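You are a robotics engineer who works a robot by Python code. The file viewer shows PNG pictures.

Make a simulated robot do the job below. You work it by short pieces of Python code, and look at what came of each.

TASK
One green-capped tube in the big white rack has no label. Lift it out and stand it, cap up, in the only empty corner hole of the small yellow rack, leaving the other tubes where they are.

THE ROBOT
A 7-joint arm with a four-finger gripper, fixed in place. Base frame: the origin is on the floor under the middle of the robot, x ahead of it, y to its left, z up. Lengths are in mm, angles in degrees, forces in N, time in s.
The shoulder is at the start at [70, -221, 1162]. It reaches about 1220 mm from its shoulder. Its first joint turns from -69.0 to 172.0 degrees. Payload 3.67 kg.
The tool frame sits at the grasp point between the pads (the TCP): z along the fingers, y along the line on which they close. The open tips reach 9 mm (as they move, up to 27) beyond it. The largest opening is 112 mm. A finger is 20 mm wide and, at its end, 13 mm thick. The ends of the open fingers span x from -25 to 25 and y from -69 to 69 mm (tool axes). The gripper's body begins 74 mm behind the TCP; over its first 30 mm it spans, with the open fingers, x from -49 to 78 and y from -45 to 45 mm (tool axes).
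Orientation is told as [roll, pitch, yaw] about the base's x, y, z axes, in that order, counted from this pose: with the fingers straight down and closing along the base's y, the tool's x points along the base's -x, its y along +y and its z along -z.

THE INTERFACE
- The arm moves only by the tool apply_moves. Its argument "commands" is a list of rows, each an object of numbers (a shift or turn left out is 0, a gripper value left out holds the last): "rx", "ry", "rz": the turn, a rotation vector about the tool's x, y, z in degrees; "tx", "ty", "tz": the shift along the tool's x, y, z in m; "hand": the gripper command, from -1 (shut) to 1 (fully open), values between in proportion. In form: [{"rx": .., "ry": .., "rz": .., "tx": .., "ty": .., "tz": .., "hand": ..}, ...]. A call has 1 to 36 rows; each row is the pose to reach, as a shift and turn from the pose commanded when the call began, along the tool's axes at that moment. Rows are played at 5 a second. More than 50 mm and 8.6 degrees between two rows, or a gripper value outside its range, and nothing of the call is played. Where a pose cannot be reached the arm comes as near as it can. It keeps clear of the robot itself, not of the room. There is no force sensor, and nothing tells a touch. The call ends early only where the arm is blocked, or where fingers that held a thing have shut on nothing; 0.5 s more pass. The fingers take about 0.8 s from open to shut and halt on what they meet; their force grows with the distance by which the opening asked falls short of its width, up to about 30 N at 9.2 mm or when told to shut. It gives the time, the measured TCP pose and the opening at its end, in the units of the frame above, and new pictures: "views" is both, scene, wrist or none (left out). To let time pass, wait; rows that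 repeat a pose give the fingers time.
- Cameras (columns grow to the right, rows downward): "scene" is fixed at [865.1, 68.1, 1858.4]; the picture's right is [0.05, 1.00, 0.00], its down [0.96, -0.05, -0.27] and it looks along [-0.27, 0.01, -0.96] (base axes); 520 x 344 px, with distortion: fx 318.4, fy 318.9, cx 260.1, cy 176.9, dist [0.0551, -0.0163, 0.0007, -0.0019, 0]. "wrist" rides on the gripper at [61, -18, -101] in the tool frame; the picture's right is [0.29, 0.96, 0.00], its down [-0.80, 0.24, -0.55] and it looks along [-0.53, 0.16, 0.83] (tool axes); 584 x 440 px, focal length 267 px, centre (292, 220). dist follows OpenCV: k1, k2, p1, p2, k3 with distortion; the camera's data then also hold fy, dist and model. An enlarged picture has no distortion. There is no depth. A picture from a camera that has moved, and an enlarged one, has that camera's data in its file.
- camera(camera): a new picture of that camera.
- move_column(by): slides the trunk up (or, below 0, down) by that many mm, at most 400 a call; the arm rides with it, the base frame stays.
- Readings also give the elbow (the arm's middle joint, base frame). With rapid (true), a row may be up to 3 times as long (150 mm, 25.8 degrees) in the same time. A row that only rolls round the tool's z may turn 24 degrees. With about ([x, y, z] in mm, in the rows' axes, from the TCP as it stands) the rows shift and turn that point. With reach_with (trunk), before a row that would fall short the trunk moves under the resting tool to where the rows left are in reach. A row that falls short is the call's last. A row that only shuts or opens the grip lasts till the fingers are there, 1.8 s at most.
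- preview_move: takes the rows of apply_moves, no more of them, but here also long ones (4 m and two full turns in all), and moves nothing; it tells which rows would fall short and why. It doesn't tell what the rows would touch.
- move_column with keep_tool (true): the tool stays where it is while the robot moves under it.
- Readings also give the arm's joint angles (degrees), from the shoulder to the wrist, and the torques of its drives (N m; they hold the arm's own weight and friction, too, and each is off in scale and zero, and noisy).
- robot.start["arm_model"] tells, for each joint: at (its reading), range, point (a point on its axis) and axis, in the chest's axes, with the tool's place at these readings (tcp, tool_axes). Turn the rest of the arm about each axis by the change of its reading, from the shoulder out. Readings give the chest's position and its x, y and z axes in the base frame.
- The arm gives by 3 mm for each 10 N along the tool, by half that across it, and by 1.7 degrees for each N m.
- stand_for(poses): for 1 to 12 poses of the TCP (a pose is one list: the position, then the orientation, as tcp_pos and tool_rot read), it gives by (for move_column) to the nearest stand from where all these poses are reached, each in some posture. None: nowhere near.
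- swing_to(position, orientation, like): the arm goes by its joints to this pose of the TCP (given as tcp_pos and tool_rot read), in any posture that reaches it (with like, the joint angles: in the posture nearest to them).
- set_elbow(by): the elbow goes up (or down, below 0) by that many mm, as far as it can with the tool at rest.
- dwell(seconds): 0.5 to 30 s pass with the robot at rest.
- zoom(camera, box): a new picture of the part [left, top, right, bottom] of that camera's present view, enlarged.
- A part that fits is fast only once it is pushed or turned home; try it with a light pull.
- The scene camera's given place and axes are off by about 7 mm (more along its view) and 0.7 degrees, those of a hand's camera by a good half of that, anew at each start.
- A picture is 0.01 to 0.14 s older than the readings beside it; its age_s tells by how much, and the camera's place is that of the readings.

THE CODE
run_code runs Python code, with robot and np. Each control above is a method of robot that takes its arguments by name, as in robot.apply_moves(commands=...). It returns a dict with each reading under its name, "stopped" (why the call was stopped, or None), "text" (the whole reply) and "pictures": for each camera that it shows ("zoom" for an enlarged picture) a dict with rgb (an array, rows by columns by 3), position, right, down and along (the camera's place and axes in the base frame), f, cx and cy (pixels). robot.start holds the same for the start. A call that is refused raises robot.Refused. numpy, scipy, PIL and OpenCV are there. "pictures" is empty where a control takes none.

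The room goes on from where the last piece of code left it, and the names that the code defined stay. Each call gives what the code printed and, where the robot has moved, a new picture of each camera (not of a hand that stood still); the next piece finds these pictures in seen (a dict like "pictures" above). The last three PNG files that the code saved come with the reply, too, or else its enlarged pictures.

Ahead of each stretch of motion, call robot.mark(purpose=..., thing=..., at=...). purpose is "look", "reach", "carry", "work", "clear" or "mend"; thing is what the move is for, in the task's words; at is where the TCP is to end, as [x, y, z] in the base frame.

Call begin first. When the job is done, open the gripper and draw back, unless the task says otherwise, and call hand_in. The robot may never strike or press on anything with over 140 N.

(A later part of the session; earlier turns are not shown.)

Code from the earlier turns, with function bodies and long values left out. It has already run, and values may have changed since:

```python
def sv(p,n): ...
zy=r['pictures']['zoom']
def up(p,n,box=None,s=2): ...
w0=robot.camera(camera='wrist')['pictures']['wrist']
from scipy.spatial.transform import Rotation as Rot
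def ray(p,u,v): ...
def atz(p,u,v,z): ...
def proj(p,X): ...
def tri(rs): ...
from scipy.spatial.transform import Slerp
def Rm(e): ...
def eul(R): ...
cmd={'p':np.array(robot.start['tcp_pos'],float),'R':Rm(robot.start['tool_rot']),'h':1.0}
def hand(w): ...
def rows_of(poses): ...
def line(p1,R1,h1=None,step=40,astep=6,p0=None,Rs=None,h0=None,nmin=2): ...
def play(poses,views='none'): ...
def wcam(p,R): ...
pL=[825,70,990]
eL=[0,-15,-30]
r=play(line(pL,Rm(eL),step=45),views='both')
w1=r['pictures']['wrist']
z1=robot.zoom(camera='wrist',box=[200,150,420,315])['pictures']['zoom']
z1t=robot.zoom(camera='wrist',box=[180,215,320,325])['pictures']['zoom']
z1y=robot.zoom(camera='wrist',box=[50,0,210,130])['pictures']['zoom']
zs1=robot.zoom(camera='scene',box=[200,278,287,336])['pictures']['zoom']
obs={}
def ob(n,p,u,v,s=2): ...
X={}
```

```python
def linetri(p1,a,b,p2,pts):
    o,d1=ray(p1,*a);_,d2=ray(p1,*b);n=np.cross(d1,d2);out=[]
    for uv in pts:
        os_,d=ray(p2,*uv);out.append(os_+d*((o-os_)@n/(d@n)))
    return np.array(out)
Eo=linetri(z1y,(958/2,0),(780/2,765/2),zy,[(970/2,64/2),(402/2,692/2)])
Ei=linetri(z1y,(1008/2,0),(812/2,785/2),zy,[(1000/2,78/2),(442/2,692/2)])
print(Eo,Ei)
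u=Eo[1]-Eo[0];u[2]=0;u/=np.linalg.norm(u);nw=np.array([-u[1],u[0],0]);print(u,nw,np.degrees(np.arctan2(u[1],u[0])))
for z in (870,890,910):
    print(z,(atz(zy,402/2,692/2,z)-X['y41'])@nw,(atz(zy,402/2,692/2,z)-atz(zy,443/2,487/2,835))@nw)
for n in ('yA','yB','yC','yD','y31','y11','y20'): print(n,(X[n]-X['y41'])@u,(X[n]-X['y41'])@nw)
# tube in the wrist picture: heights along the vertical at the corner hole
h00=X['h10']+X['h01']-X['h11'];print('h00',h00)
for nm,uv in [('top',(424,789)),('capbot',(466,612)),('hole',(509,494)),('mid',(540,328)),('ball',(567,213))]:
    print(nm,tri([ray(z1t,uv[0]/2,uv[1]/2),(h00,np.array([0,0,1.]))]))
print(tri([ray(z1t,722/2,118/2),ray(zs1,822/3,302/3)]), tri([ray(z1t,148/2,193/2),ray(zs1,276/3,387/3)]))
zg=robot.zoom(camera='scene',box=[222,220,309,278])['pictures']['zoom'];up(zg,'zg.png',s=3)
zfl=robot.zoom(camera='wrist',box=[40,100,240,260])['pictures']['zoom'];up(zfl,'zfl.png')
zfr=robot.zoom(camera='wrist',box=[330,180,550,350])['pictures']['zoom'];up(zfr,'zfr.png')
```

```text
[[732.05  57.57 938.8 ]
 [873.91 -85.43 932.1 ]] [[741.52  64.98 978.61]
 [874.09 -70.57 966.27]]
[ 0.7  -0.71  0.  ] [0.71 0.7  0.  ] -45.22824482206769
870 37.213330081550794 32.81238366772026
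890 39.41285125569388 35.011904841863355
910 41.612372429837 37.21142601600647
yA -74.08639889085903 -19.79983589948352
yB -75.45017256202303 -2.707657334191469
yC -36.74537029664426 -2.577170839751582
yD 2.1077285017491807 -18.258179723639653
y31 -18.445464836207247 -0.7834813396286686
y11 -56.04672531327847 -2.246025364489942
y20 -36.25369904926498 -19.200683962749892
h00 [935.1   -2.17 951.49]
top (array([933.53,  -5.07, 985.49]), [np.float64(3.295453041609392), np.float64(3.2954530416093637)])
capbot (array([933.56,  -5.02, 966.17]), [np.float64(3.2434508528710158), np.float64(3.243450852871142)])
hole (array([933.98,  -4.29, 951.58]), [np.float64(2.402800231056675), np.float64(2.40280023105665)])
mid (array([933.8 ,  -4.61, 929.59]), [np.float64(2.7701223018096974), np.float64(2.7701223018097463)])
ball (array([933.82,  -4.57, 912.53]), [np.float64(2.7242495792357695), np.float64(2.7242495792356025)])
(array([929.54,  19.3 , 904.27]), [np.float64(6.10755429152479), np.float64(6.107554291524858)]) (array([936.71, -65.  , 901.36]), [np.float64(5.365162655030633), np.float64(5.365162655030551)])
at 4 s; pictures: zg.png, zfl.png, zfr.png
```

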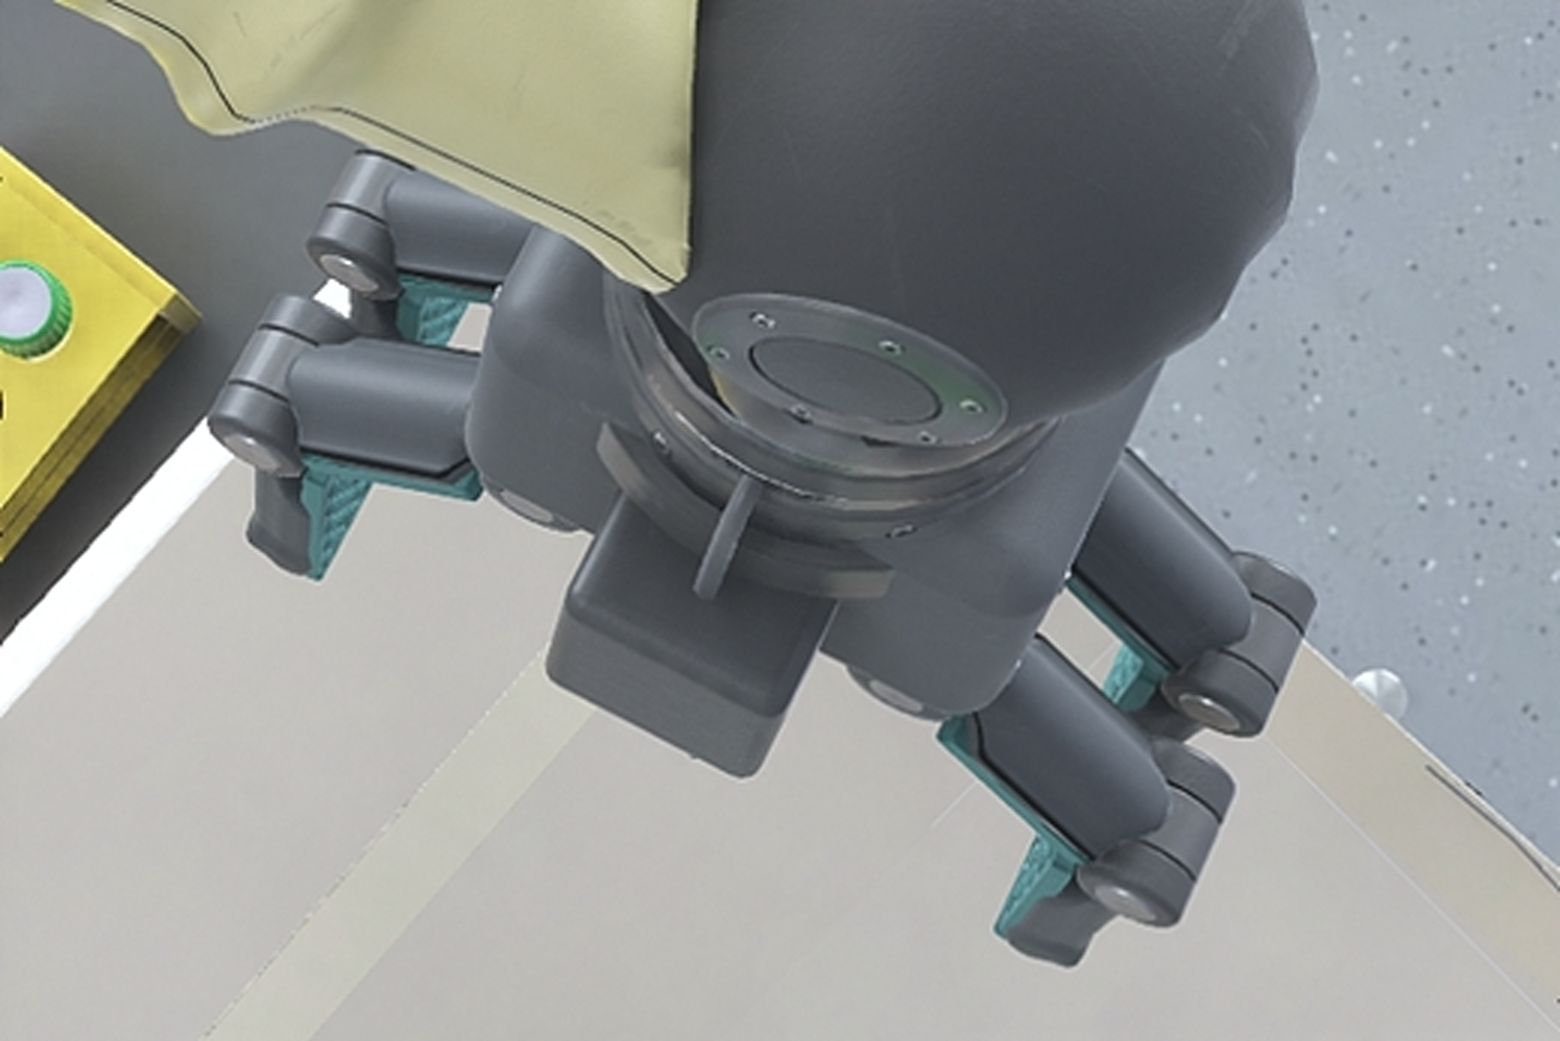

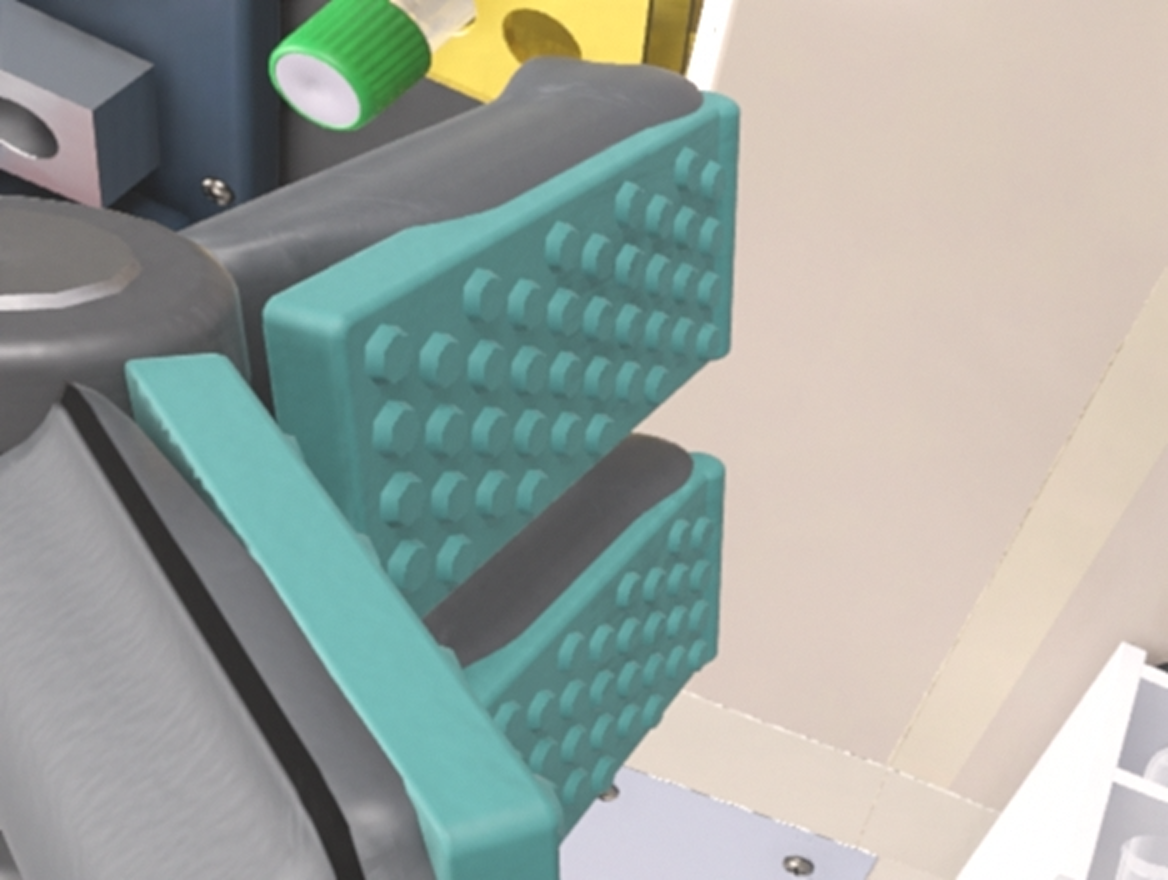

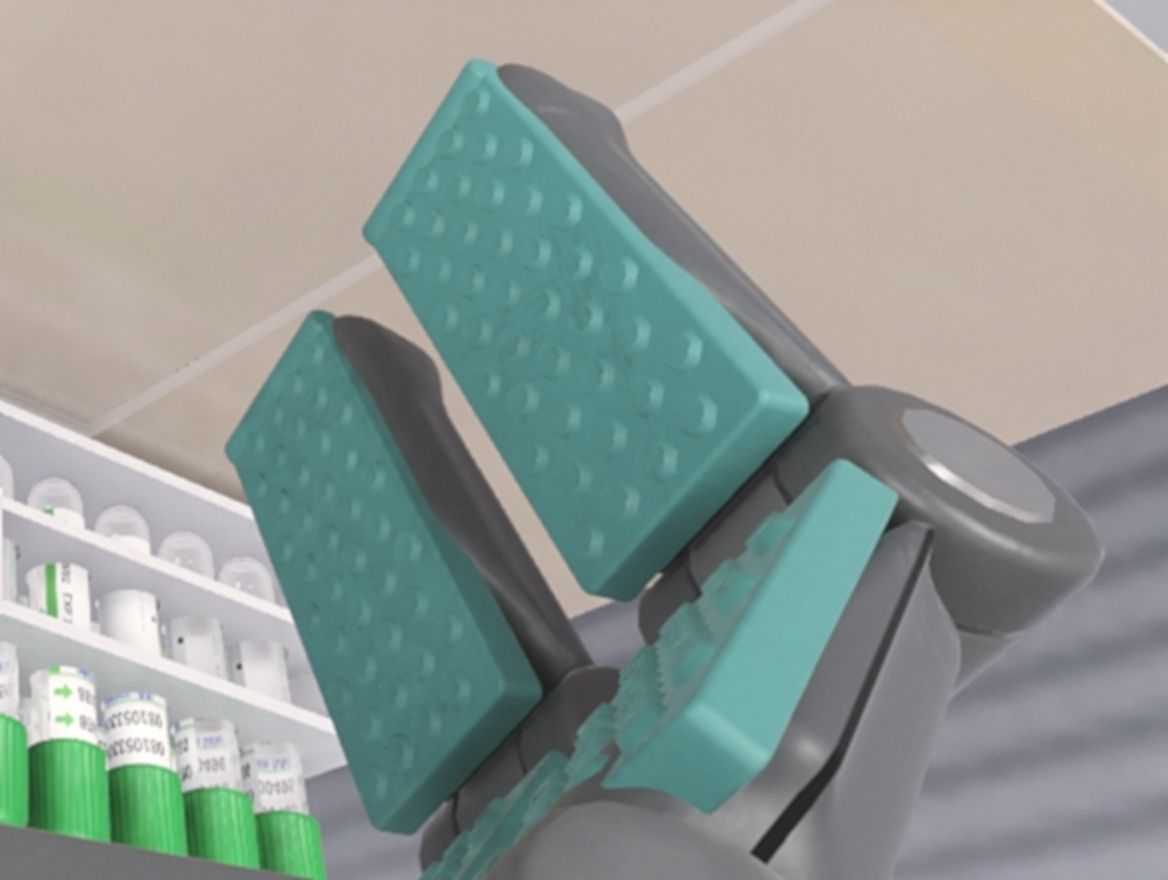

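```python
from scipy.optimize import least_squares
# every wrist picture carries the nominal camera pose; mount error is fitted in the tool frame
def Acam(p): 
    A=np.array([p['right'],p['down'],p['along']]).T; U,_,V=np.linalg.svd(A); return U@V
Rc=Rm([0,0,0]).T@Acam(w0); pc=Rm([0,0,0]).T@(w0['position']-np.array(robot.start['tcp_pos']))
print(pc, Rm(r['tool_rot']).T@(w1['position']-np.array(r['tcp_pos'])), Rot.from_matrix(Rc.T@Rm(r['tool_rot']).T@Acam(w1)).as_rotvec(degrees=True))
def is_scene(p): return p['position'][2]>1800
def toolpose(p):
    R=Acam(p)@Rc.T; return p['position']-R@pc,R
def campose(p,c):
    if is_scene(p): return p['position']+c[0:3],Rot.from_rotvec(c[3:6],degrees=True).as_matrix()@Acam(p)
    t,R=toolpose(p); return t+R@(pc+c[6:9]),R@Rot.from_rotvec(c[9:12],degrees=True).as_matrix()@Rc
def pj(p,c,Xp):
    o,A=campose(p,c); d=(np.array(Xp)-o)@A
    return np.stack([p['cx']+p['f']*d[...,0]/d[...,2],p['cy']+p['f']*d[...,1]/d[...,2]],-1)
fobs=[(zfl,1,0,-1,0,738,100),(zfl,1,1,-1,0,729,358),(zfl,-1,1,-1,0,724,459),(zfl,-1,0,-1,0,717,660),
(zfr,1,0,1,0,472,58),(zfr,1,1,1,0,361,236),(zfr,-1,1,1,0,315,310),(zfr,-1,0,1,0,224,452),
(zfl,1,0,-1,1,345,322),(zfr,1,0,1,1,766,402),(zfr,1,1,1,1,588,592),(zfr,-1,1,1,1,503,688),(zfr,-1,0,1,1,376,828),
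(zg,-1,0,-1,0,320*2/3,582*2/3),(zg,-1,0,1,0,994*2/3,934*2/3)]
flat=[['h10','h20','h01','h11','h21','h22','h23','h24','h04','h33'],['y11','y20','y31','y41'],['yA','yB','yC','yD']]
def BA(verbose=True):
    global cal,X,fg
    names=[n for n in obs if len(obs[n])>=2]
    X0=np.array([tri([ray(*o) for o in obs[n]])[0] for n in names])
    def res(v,det=False):
        c=v[:12];g=v[12:17];P=dict(zip(names,v[17:].reshape(-1,3)));out=[];D={}
        for n in names:
            D[n]=[]
            for p,u_,v_ in obs[n]:
                e=(pj(p,c,P[n])-[u_,v_])/p['f']*np.linalg.norm(P[n]-p['position']);out+=list(e/0.35);D[n].append(np.linalg.norm(e))
        D['f']=[]
        for p,sx,inner,sy,base,u_,v_ in fobs:
            t,R=toolpose(w1);Q=t+R@np.array([sx*g[inner],sy*g[2],g[3+base]])
            e=(pj(p,c,Q)-[u_/2,v_/2])/p['f']*np.linalg.norm(Q-p['position']);out+=list(e/0.6);D['f'].append(np.linalg.norm(e))
        for F in flat:
            z=np.array([P[n][2] for n in F if n in P]);out+=list((z-z.mean())/0.2)
        out+=list(c/np.array([5,5,9,.5,.5,.5,2.5,2.5,2.5,.3,.3,.3]))
        out+=list((g-[25,5,55.9,9,-28])/np.array([.7,.7,.5,.7,10]))
        return D if det else np.array(out)
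    s=least_squares(res,np.r_[np.zeros(12),[25,5,55.9,9,-28],X0.ravel()],loss='soft_l1')
    cal=s.x[:12];fg=s.x[12:17];X=dict(zip(names,s.x[17:].reshape(-1,3)));D=res(s.x,True)
    sd=np.sqrt(np.diag(np.linalg.inv(s.jac.T@s.jac)))
    print('cal',cal,'\nsd',sd[:12],'\nfingers',fg,np.array(D['f']))
    if verbose:
        for i,n in enumerate(names): print(n,X[n],sd[17+3*i:20+3*i],np.array(D[n]))
def C(p):
    o,A=campose(p,cal); q=dict(p); q.update(position=o,right=A[:,0],down=A[:,1],along=A[:,2]); return q
ob('tape',z1t,148,193);ob('tape',zs1,276,387,s=3)
BA()
```

```text
[ 61.6 -19.5 -99.4] [ 61.32 -18.09 -99.  ] [-0.08  0.08  0.01]
cal [-0.91 -1.9   3.65 -0.39  0.04  0.03  0.54  2.79 -0.52 -0.05 -0.06 -0.01] 
sd [3.43 3.81 6.65 0.25 0.22 0.2  0.58 0.58 1.03 0.19 0.18 0.17] 
fingers [ 24.63   4.84  55.74   9.05 -35.61] [0.11 0.5  0.25 0.62 0.43 0.48 0.18 0.56 1.03 0.59 1.06 0.05 1.3  0.3
 0.01]
cap [936.29  -6.96 984.6 ] [1.04 0.75 0.97] [0.01 0.01]
h10 [950.12   7.81 950.32] [1.15 0.71 1.09] [0.11 0.16]
h20 [963.48  21.12 950.31] [1.24 0.66 1.09] [0.04 0.09]
h01 [949.47 -18.67 950.29] [1.16 0.87 1.09] [0.07 0.07]
h11 [963.06  -5.09 950.29] [1.25 0.8  1.09] [0.07 0.07]
h21 [976.34   8.22 950.3 ] [1.34 0.75 1.1 ] [0.02 0.06]
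h22 [989.36  -4.6  950.3 ] [1.44 0.84 1.1 ] [0.03 0.06]
h23 [1002.26  -17.52  950.28] [1.55 0.94 1.11] [0.03 0.04]
h24 [1015.06  -30.2   950.25] [1.65 1.04 1.12] [0.08 0.13]
h04 [988.29 -57.11 950.23] [1.48 1.18 1.12] [0.11 0.21]
h33 [1015.64   -3.99  950.28] [1.64 0.89 1.11] [0.03 0.04]
corner [911.14  -8.15 947.89] [0.91 0.77 1.09] [0.09 0.09]
screw [ 967.93 -108.08  899.22] [1.49 1.59 1.57] [0.12 0.12]
platec [967.46 -88.25 898.73] [1.46 1.45 1.54] [0.11 0.11]
yA [751.78 -64.63 856.44] [0.84 1.4  2.  ] [0.05 0.04]
yB [763.45 -50.94 856.43] [0.77 1.29 2.  ] [0.27 0.13]
yC [791.93 -78.   856.44] [0.78 1.49 1.99] [0.36 0.22]
yD [ 808.55 -116.66  856.39] [0.87 1.78 1.98] [0.27 0.19]
y11 [778.45 -64.7  821.55] [0.85 1.47 2.4 ] [0.8  0.27]
y20 [780.06 -90.86 821.5 ] [0.87 1.68 2.4 ] [0.07 0.07]
y31 [806.81 -89.67 821.52] [0.89 1.66 2.39] [0.62 0.27]
y41 [ 820.45 -102.02  821.5 ] [0.91 1.74 2.39] [0.07 0.08]
tape [939.08 -70.23 898.25] [1.24 1.29 1.5 ] [0.03 0.04]
at 4 s; pictures: none, as the robot has not moved
```

```python
Eo=linetri(C(z1y),(958/2,0),(780/2,765/2),C(zy),[(970/2,64/2),(402/2,692/2)])
Ei=linetri(C(z1y),(1008/2,0),(812/2,785/2),C(zy),[(1000/2,78/2),(442/2,692/2)])
print(Eo,Ei)
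for z in (890,898,905,915):
    print(z,[round((atz(C(p),a/2,b/2,z)-X['y41'])@nw,1) for p,a,b in [(zy,402,692),(zy,970,64),(z1y,780,765),(z1y,958,0),(zy,442,692),(zy,1000,78),(z1y,812,785),(z1y,1008,0)]])
for n in ('yA','yB','yC','yD','y31','y11','y20','corner','screw'): print(n,(X[n]-X['y41'])@u,(X[n]-X['y41'])@nw)
h00=X['h10']+X['h01']-X['h11'];print('h00',h00)
ax=X['cap']-h00;ax/=np.linalg.norm(ax);print(ax)
for nm,uv in [('top',(424,789)),('capbot',(466,612)),('hole',(509,494)),('mid',(540,328)),('ball',(567,213))]:
    print(nm,tri([ray(C(z1t),uv[0]/2,uv[1]/2),(h00,np.array([0,0,1.]))]))
print('cap d',np.linalg.norm(atz(C(zs1),881/3,670/3,975)-atz(C(zs1),992/3,660/3,975)),'hole',np.linalg.norm(atz(C(zs1),709/3,468/3,950)-atz(C(zs1),799/3,468/3,950)),'yhole',np.linalg.norm(atz(C(zy),418/2,487/2,821)-atz(C(zy),468/2,487/2,821)))
z1e=robot.zoom(camera='wrist',box=[115,50,213,124])['pictures']['zoom'];up(z1e,'z1e.png')
zy2=robot.zoom(camera='scene',box=[165,240,252,298])['pictures']['zoom'];up(zy2,'zy2.png',s=3)
```

```text
[[ 719.5    47.93  866.95]
 [ 873.14 -107.01  859.32]] [[728.79  56.17 903.04]
 [873.41 -91.85 888.87]]
890 [np.float64(37.4), np.float64(36.6), np.float64(40.8), np.float64(40.2), np.float64(44.9), np.float64(44.9), np.float64(44.2), np.float64(43.6)]
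898 [np.float64(38.3), np.float64(37.5), np.float64(42.8), np.float64(42.2), np.float64(45.7), np.float64(45.8), np.float64(46.1), np.float64(45.5)]
905 [np.float64(39.1), np.float64(38.4), np.float64(44.5), np.float64(43.9), np.float64(46.5), np.float64(46.5), np.float64(47.7), np.float64(47.1)]
915 [np.float64(40.3), np.float64(39.5), np.float64(47.0), np.float64(46.4), np.float64(47.6), np.float64(47.6), np.float64(50.0), np.float64(49.4)]
yA -74.91021702890538 -22.4192433728781
yB -76.40628407146795 -4.501088056719921
yC -37.13979395143645 -3.3388201623127904
yD 2.0140872867938 -18.76760672244832
y31 -18.368821454748055 -0.9897011230454328
y11 -56.0707202584591 -3.535439842514208
y20 -36.36420000437596 -20.82125736752337
corner -2.767787988258901 130.48542613789445
screw 108.16623260196175 100.42498173706498
h00 [936.53  -5.78 950.33]
[-0.01 -0.03  1.  ]
top (array([936.26,  -6.28, 984.74]), [np.float64(0.5742040974731748), np.float64(0.5742040974730541)])
capbot (array([936.29,  -6.23, 965.12]), [np.float64(0.5132034948585823), np.float64(0.5132034948585931)])
hole (array([936.7 ,  -5.47, 950.33]), [np.float64(0.34680003362294864), np.float64(0.34680003362287243)])
mid (array([936.53,  -5.79, 928.01]), [np.float64(0.01702180527055299), np.float64(0.0170218052703297)])
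ball (array([936.55,  -5.74, 910.69]), [np.float64(0.03673190541765546), np.float64(0.03673190541778533)])
cap d 15.899920278289597 hole 13.337183496265242 yhole 13.664186459706766
at 4 s; pictures: z1e.png, zy2.png
```

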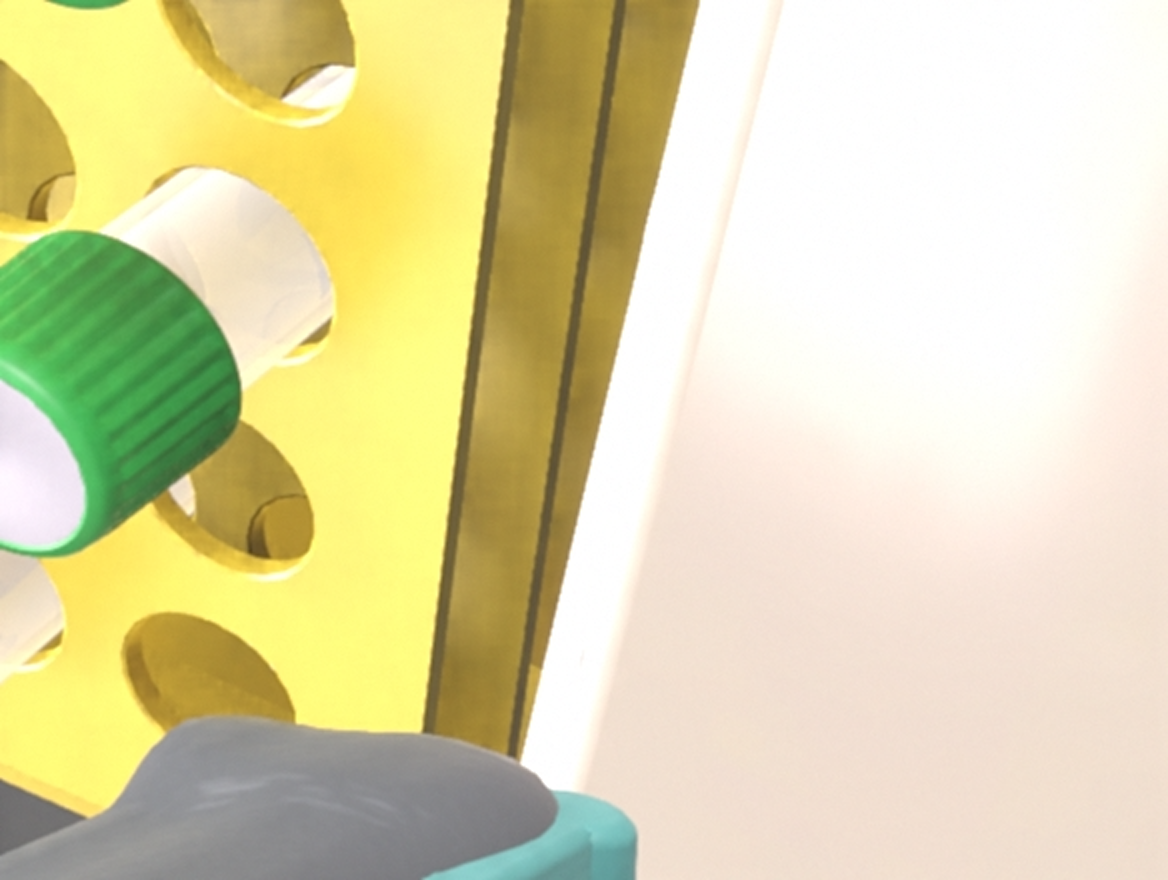

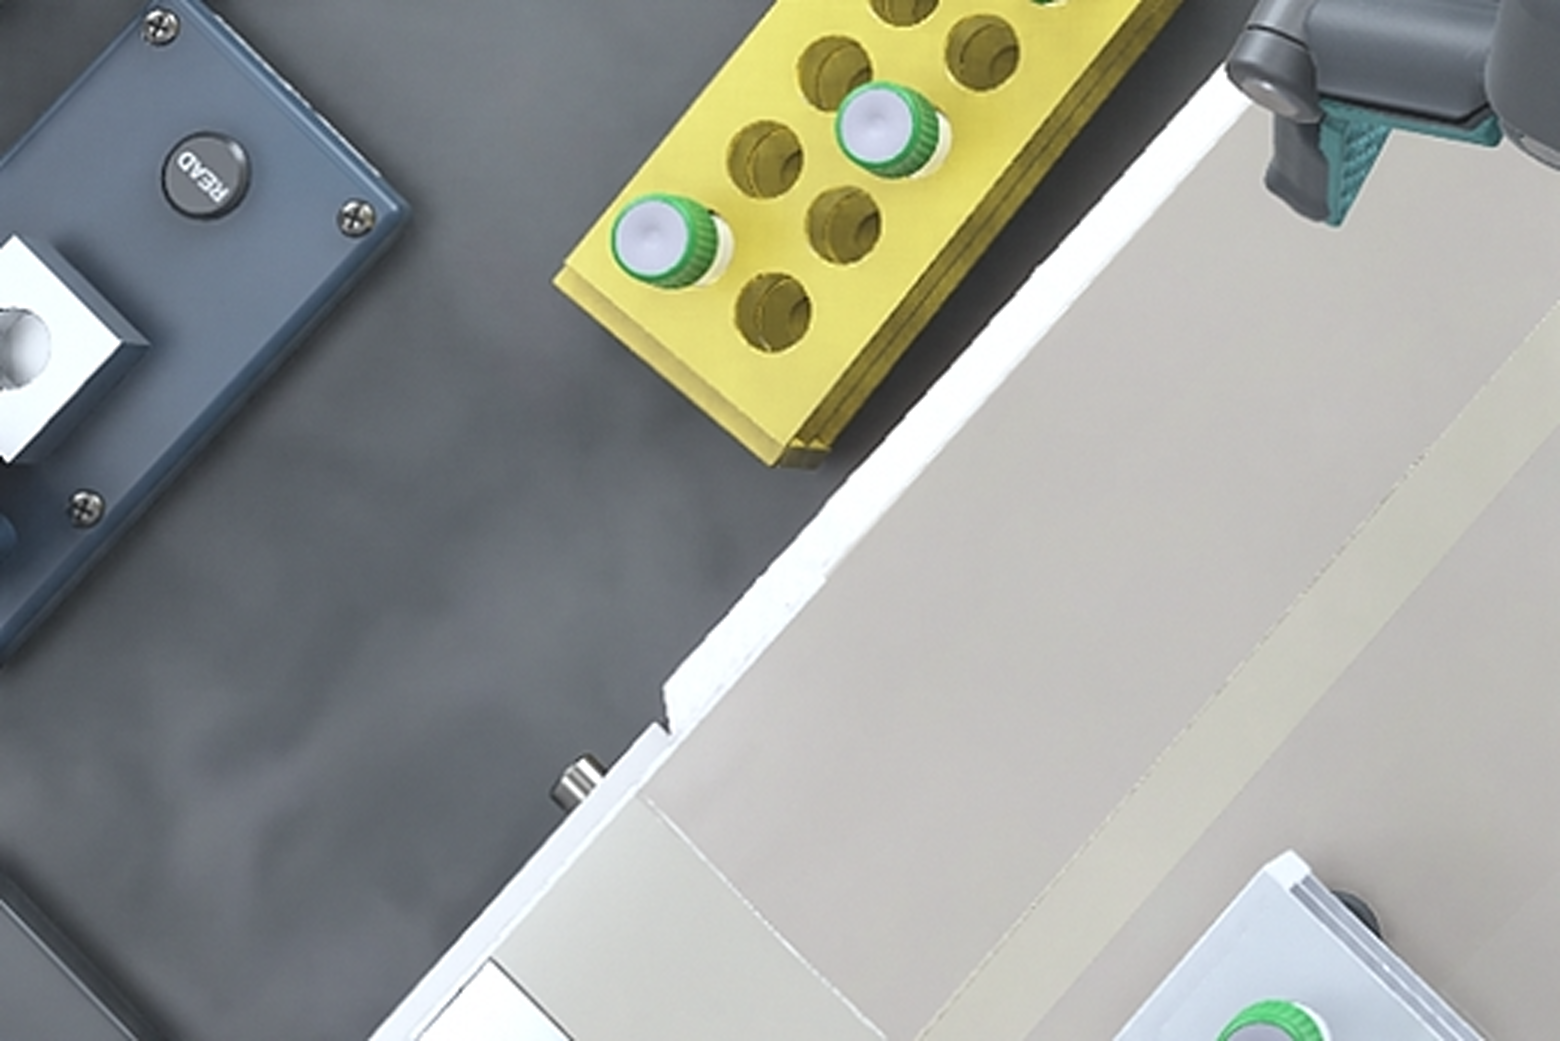

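```python
Rg=Rm([0,-22,-30]);G=np.array([18.5,0,27.])
pg=X['cap']+[0,0.4,-10.5]-Rg@G
pp=pg+[0,0,14]-Rg[:,2]*20
print(pg,pp)
def bez(ctrl,R1,h1=None,n=10,rot=(0,1)):
    P=np.array([cmd['p']]+[np.array(c,float) for c in ctrl]);sl=Slerp([0,1],Rot.from_matrix([cmd['R'],R1]));out=[]
    for i in range(1,n+1):
        s=i/n;s=3*s*s-2*s**3;Q=P.copy()
        while len(Q)>1:Q=Q[:-1]*(1-s)+Q[1:]*s
        out.append((Q[0],sl(float(np.clip((s-rot[0])/(rot[1]-rot[0]),0,1))).as_matrix(),None if h1 is None else cmd['h']+(h1-cmd['h'])*s))
    return out
ps=bez([[870,30,pp[2]+5],pp],Rg,hand(36),n=8)
for p,R,h in ps: print(p+R@[25,0,27],p+R@[-25,0,27])
robot.mark(purpose='reach',thing='unlabelled green-capped tube in the big white rack',at=[float(v) for v in pg])
r2=play(ps,views='both');w2=r2['pictures']['wrist'];up(w2,'w2.png')
uv=proj(C(w2),X['cap']);print(uv)
z2=robot.zoom(camera='wrist',box=[190,50,410,215])['pictures']['zoom'];up(z2,'z2.png')
```

```text
[ 942.39  -10.08 1006.06] [ 935.9    -6.34 1038.61]
[814.19  75.06 961.86] [855.96  50.95 975.05]
[825.25  65.86 972.45] [866.86  41.84 986.31]
[841.81  53.   984.87] [883.17  29.12 999.66]
[862.11  38.49 995.42] [ 903.18   14.78 1011.28]
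[ 883.83   24.22 1002.04] [ 924.58    0.69 1018.96]
[ 903.94   11.97 1004.6 ] [ 944.39  -11.39 1022.44]
[ 918.81    3.42 1004.6 ] [ 959.04  -19.81 1023.09]
[ 924.59    0.2  1004.21] [ 964.73  -22.98 1022.94]
time: 7.1
tcp_pos: [936.5, -7.1, 1038.0]
tool_rot: [0.0, -21.6, -30.0]
width: 35.3
joint angles: [114.4, 13.1, 58.9, 74.9, 98.1, 72.0, -92.5]
joint torques: [52.63, 2.37, 13.09, -6.37, -0.73, -0.16, 0.23]
elbow: [545.7, -308.8, 1356.9]
joints allow a turn about the tool's z of: [270.0, -80.0]
trunk travel left (down, up): [-610.0, 230.0]
chest position: [0.2, 0.6, 1160.8]
chest axes: [[1.0, 0.0, -0.0002], [0.0, 1.0, 0.0002], [0.0002, -0.0002, 1.0]]
cmd [ 935.9    -6.34 1038.61] [  0. -22. -30.]
[298.84 140.25]
at 7 s; pictures: scene, wrist, w2.png, z2.png
```

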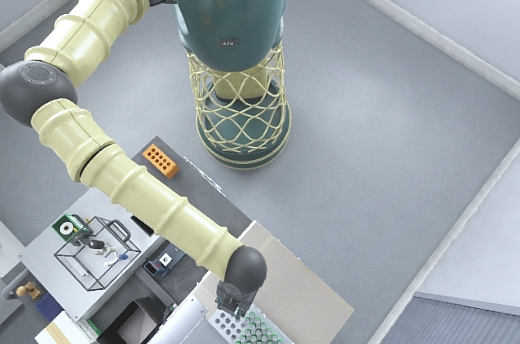

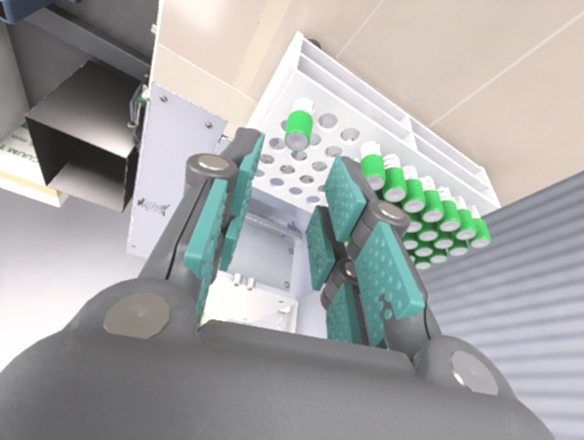

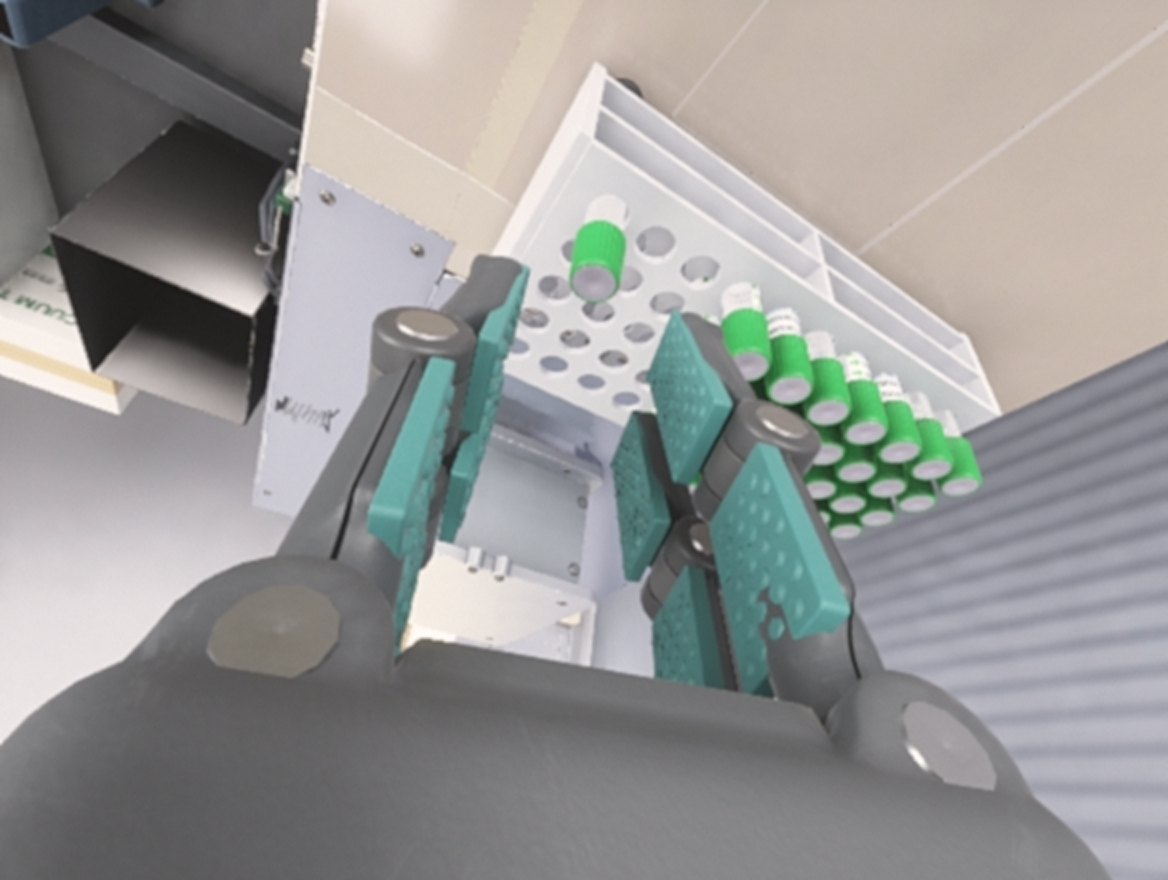

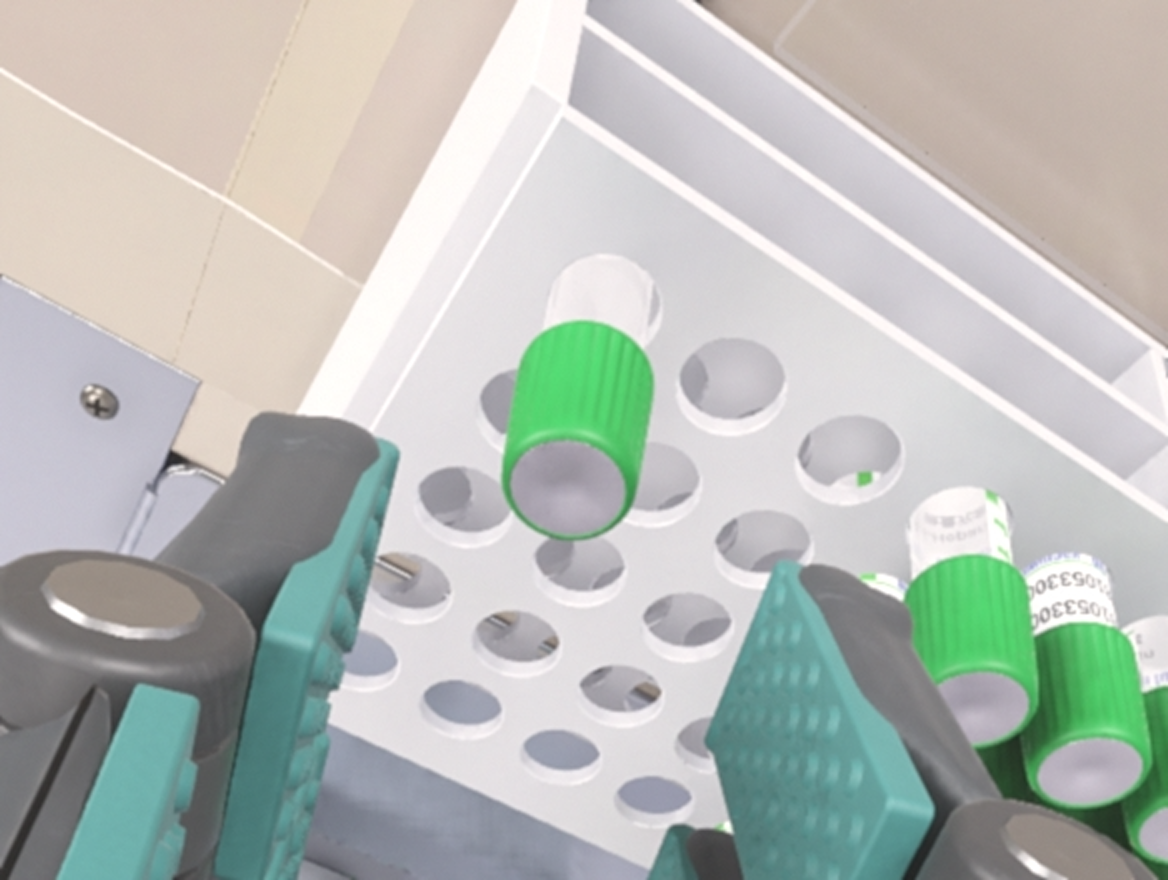

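```python
for n,a in [('cap',(569,488)),('h10',(732,386)),('h20',(850,460)),('h21',(764,549)),('h22',(688,626)),('h23',(621,695)),('h24',(560,756)),('corner',(533,85)),('screw',(99,402)),('platec',(201,381)),('tape',(225,200))]:
    ob(n,z2,*a)
BA()
t2,R2=toolpose(w2);print(t2,r2['tcp_pos'])
def tool_ray(p,u_,v_):
    t,R=toolpose(p);o,d=ray(C(p),u_,v_);return R.T@(o-t),R.T@d
def on_y(p,u_,v_,y):
    o,d=tool_ray(p,u_,v_);return o+d*(y-o[1])/d[1]
def on_x(p,u_,v_,x):
    o,d=tool_ray(p,u_,v_);return o+d*(x-o[0])/d[0]
print('tips',on_x(z2,400/2,449/2,24.6),on_x(z2,779/2,560/2,24.6),on_x(z2,705/2,742/2,4.85))
print('cap in tool',R2.T@(X['cap']-t2))
print('cap by this view',atz(C(z2),569/2,488/2,X['cap'][2]))
z2r=robot.zoom(camera='wrist',box=[340,130,520,280])['pictures']['zoom'];up(z2r,'z2r.png')
```

```text
cal [-1.05 -1.25  8.89 -0.44  0.01 -0.31  1.22  3.24 -1.1   0.01 -0.15  0.32] 
sd [3.16 3.44 2.07 0.22 0.2  0.14 0.38 0.47 0.84 0.19 0.15 0.06] 
fingers [ 24.86   4.9   56.02   9.07 -35.96] [0.37 0.31 0.51 0.23 0.58 0.67 0.29 0.71 1.06 0.8  0.98 0.08 1.27 0.56
 0.41]
cap [936.69  -7.98 984.77] [0.57 0.37 0.94] [0.05 0.06 0.12]
h10 [950.7    6.7  950.32] [0.58 0.39 1.  ] [0.1  0.16 0.09]
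h20 [964.28  20.06 950.33] [0.6  0.39 1.  ] [0.12 0.01 0.15]
h01 [949.87 -19.89 950.3 ] [0.6  0.45 1.  ] [0.06 0.07]
h11 [963.62  -6.3  950.29] [0.62 0.45 1.  ] [0.08 0.08]
h21 [977.12   7.05 950.33] [0.62 0.42 1.  ] [0.11 0.05 0.18]
h22 [990.06  -5.93 950.31] [0.64 0.44 1.01] [0.04 0.09 0.12]
h23 [1002.97  -19.    950.29] [0.66 0.46 1.01] [0.1  0.03 0.14]
h24 [1015.77  -31.96  950.27] [0.69 0.5  1.02] [0.03 0.19 0.22]
h04 [988.71 -58.81 950.25] [0.68 0.53 1.02] [0.1  0.19]
h33 [1016.54   -5.52  950.31] [0.7  0.5  1.02] [0.06 0.06]
corner [911.51  -9.19 947.78] [0.56 0.39 1.03] [0.2  0.13 0.22]
screw [ 967.86 -110.08  898.94] [0.76 0.66 1.29] [0.03 0.28 0.27]
platec [967.59 -90.06 898.43] [0.74 0.61 1.26] [0.12 0.06 0.06]
yA [750.76 -65.05 855.51] [0.62 0.77 1.48] [0.04 0.03]
yB [762.58 -51.35 855.51] [0.62 0.73 1.48] [0.28 0.13]
yC [791.1  -78.77 855.52] [0.68 0.8  1.48] [0.36 0.23]
yD [ 807.6  -117.8   855.48] [0.72 0.85 1.47] [0.24 0.16]
y11 [777.67 -65.31 820.41] [0.74 0.84 1.71] [0.83 0.26]
y20 [779.12 -91.65 820.37] [0.73 0.91 1.7 ] [0.09 0.08]
y31 [806.07 -90.63 820.39] [0.79 0.91 1.7 ] [0.68 0.28]
y41 [ 819.72 -103.14  820.37] [0.79 0.91 1.69] [0.04 0.05]
tape [939.05 -71.84 897.88] [0.69 0.58 1.24] [0.15 0.19 0.37]
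[ 935.37   -7.14 1038.58] [936.5, -7.1, 1038.0]
tips [ 24.6  -17.9   26.51] [24.6  18.12 26.44] [ 4.85 18.07 26.64]
cap in tool [18.43 -0.01 50.58]
cap by this view [936.75  -7.87 984.77]
at 7 s; pictures: z2r.png
```

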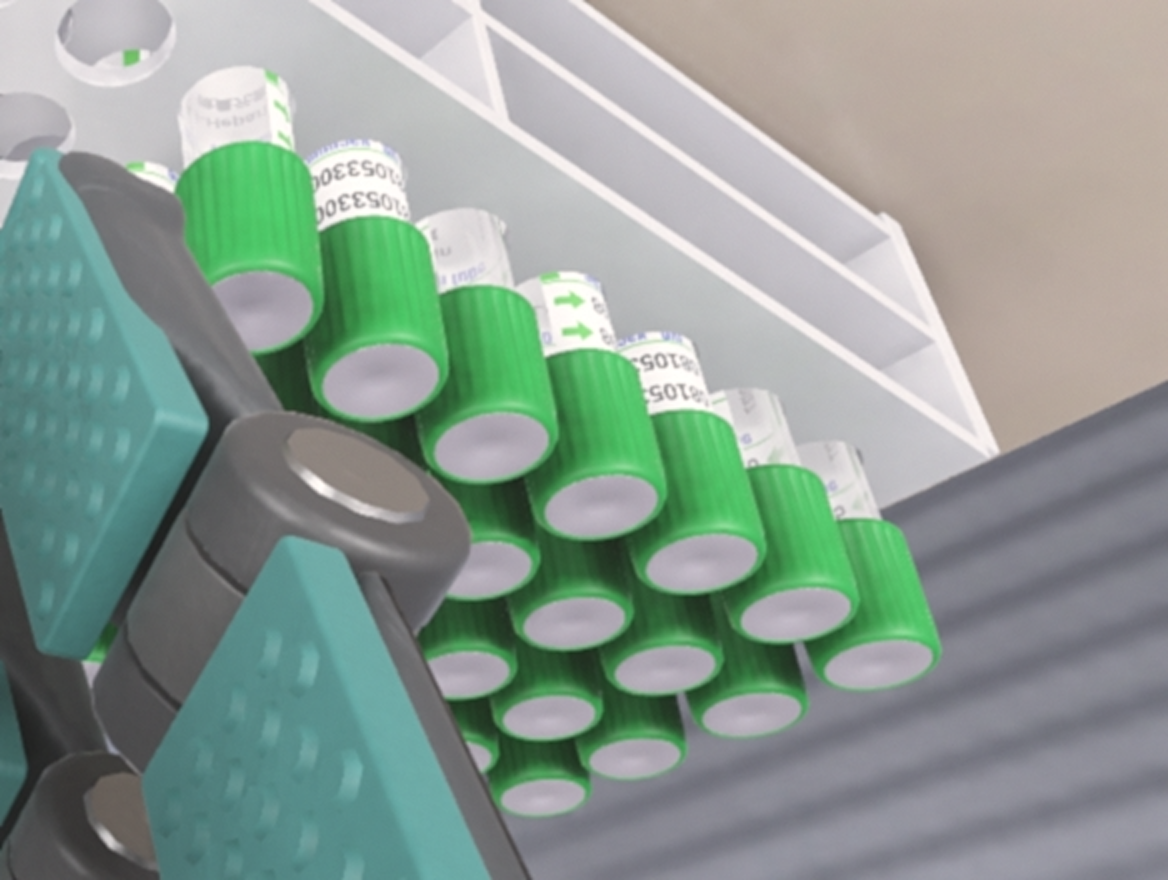

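```python
rr=robot.camera(camera='wrist');print(rr['text'],rr.keys())
for p in (w1,z1,z1t,zfr,w2,z2,z2r,rr['pictures']['wrist']):
    t,R=toolpose(p);print(p['position'],t,eul(R))
print(Rm(r2['tool_rot']).T@(w2['position']-np.array(r2['tcp_pos'])))
h00=X['h10']+X['h01']-X['h11'];print(h00,atz(C(z2),606/2,304/2,950.3))
```

```text
taken dict_keys(['stopped', 'text', 'taken', 'pictures'])
[ 741.5   95.2 1069.4] [825.18  69.98 989.3 ] [  0.08 -14.96 -29.76]
[ 741.5   95.2 1069.4] [825.18  69.98 989.3 ] [  0.08 -14.96 -29.76]
[ 741.5   95.2 1069.4] [825.18  69.98 989.3 ] [  0.08 -14.96 -29.76]
[ 741.5   95.2 1069.4] [825.18  69.98 989.3 ] [  0.08 -14.96 -29.76]
[ 844.3   23.1 1108.2] [ 935.37   -7.14 1038.58] [ -0.06 -21.68 -30.03]
[ 844.3   23.1 1108.2] [ 935.37   -7.14 1038.58] [ -0.06 -21.68 -30.03]
[ 844.3   23.1 1108.2] [ 935.37   -7.14 1038.58] [ -0.06 -21.68 -30.03]
[ 844.3   23.1 1108.2] [ 935.37   -7.14 1038.58] [ -0.06 -21.68 -30.03]
[  62.44  -19.95 -100.22]
[936.95  -6.89 950.33] [936.8   -6.57 950.3 ]
at 7 s; pictures: none, as the robot has not moved
```

```python
capT=R2.T@(X['cap']-t2)
want=G+Rg.T@[0,0,10.5]+[0,-1.3,0]
pg=cmd['p']+Rg@(capT-want);print(pg)
robot.mark(purpose='reach',thing='unlabelled green-capped tube in the big white rack',at=[float(v) for v in pg])
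ps=line(pg,Rg,hand(28),step=10)+[(pg,Rg,hand(20)),(pg,Rg,-1.0)]
r3=play(ps,views='both');w3=r3['pictures']['wrist']
z3=robot.zoom(camera='wrist',box=[190,80,410,245])['pictures']['zoom'];up(z3,'z3.png')
```

```text
[ 944.25   -9.67 1006.27]
time: 9.4
tcp_pos: [943.9, -8.8, 1005.9]
tool_rot: [0.3, -21.9, -30.3]
width: 15.2
joint angles: [112.5, 12.7, 58.0, 74.3, 96.6, 70.0, -91.8]
joint torques: [52.33, 1.48, 13.14, -6.72, -0.78, -0.15, 0.25]
elbow: [548.9, -305.2, 1340.4]
joints allow a turn about the tool's z of: [270.0, -80.0]
trunk travel left (down, up): [-610.0, 230.0]
chest position: [0.2, 0.6, 1160.8]
chest axes: [[1.0, 0.0, -0.0003], [0.0, 1.0, 0.0002], [0.0003, -0.0002, 1.0]]
cmd [ 944.25   -9.67 1006.27] [  0. -22. -30.]
at 9 s; pictures: scene, wrist, z3.png
```

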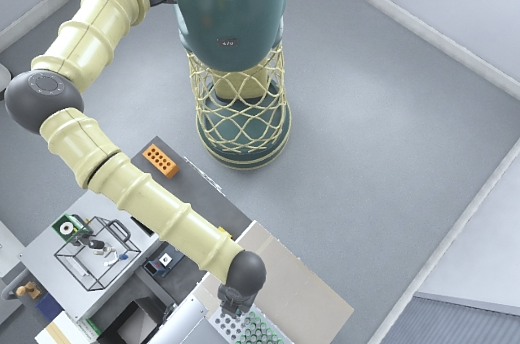

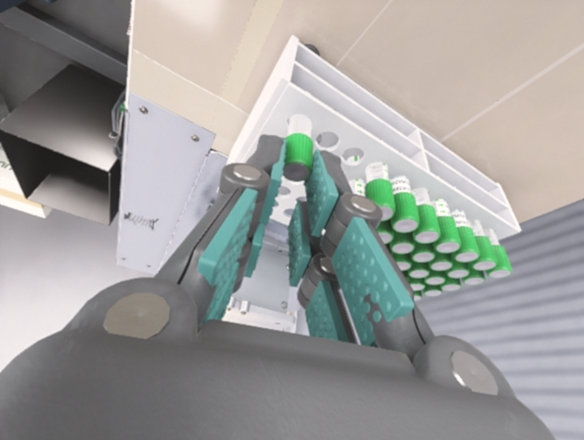

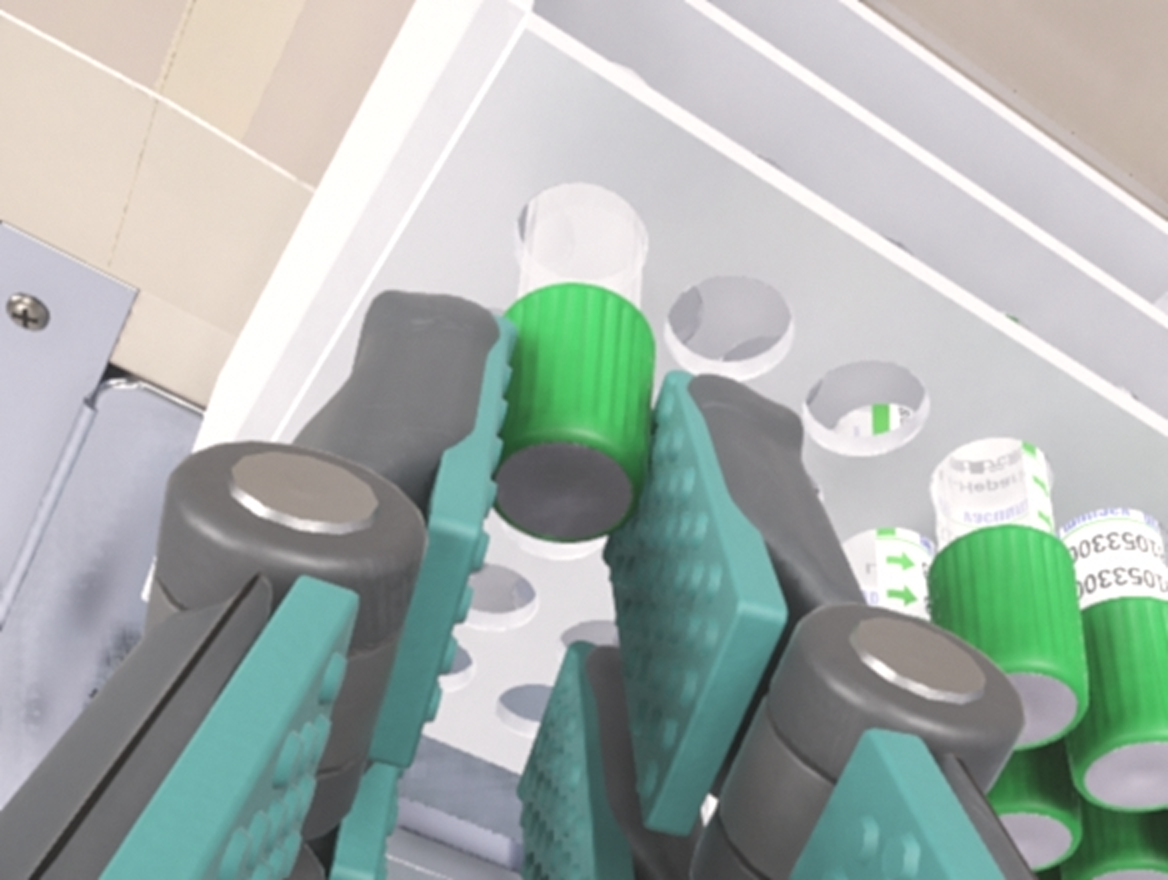

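```python
for n,a in [('h10',(730,328)),('h20',(866,408)),('screw',(27,312)),('platec',(137,290)),('tape',(159,98))]:
    ob(n,z3,*a)
t3,R3=toolpose(w3)
capw=atz(C(z3),564/2,491/2,X['cap'][2]);print('cap',capw,R3.T@(capw-t3),'hole',atz(C(z3),582/2,238/2,950.3))
pu=cmd['p']+[0,0,64]
robot.mark(purpose='carry',thing='unlabelled green-capped tube',at=[float(v) for v in pu])
r4=play(line(pu,Rg,step=14),views='both');w4=r4['pictures']['wrist']
z4=robot.zoom(camera='wrist',box=[220,70,380,190])['pictures']['zoom'];up(z4,'z4.png')
```

```text
cap [939.92  -7.21 984.77] [13.49  0.57 18.92] hole [937.58  -8.04 950.3 ]
time: 11.5
tcp_pos: [942.2, -11.0, 1069.8]
tool_rot: [0.4, -21.9, -30.3]
width: 15.2
joint angles: [115.7, 13.0, 59.8, 73.1, 99.2, 73.6, -94.5]
joint torques: [51.2, 1.38, 13.04, -6.53, -0.85, -0.25, 0.26]
elbow: [540.3, -307.5, 1367.0]
joints allow a turn about the tool's z of: [290.0, -70.0]
trunk travel left (down, up): [-610.0, 230.0]
chest position: [0.1, 0.5, 1160.8]
chest axes: [[1.0, 0.0, -0.0002], [0.0, 1.0, 0.0003], [0.0002, -0.0003, 1.0]]
cmd [ 944.25   -9.67 1070.27] [  0. -22. -30.]
at 12 s; pictures: scene, wrist, z4.png
```

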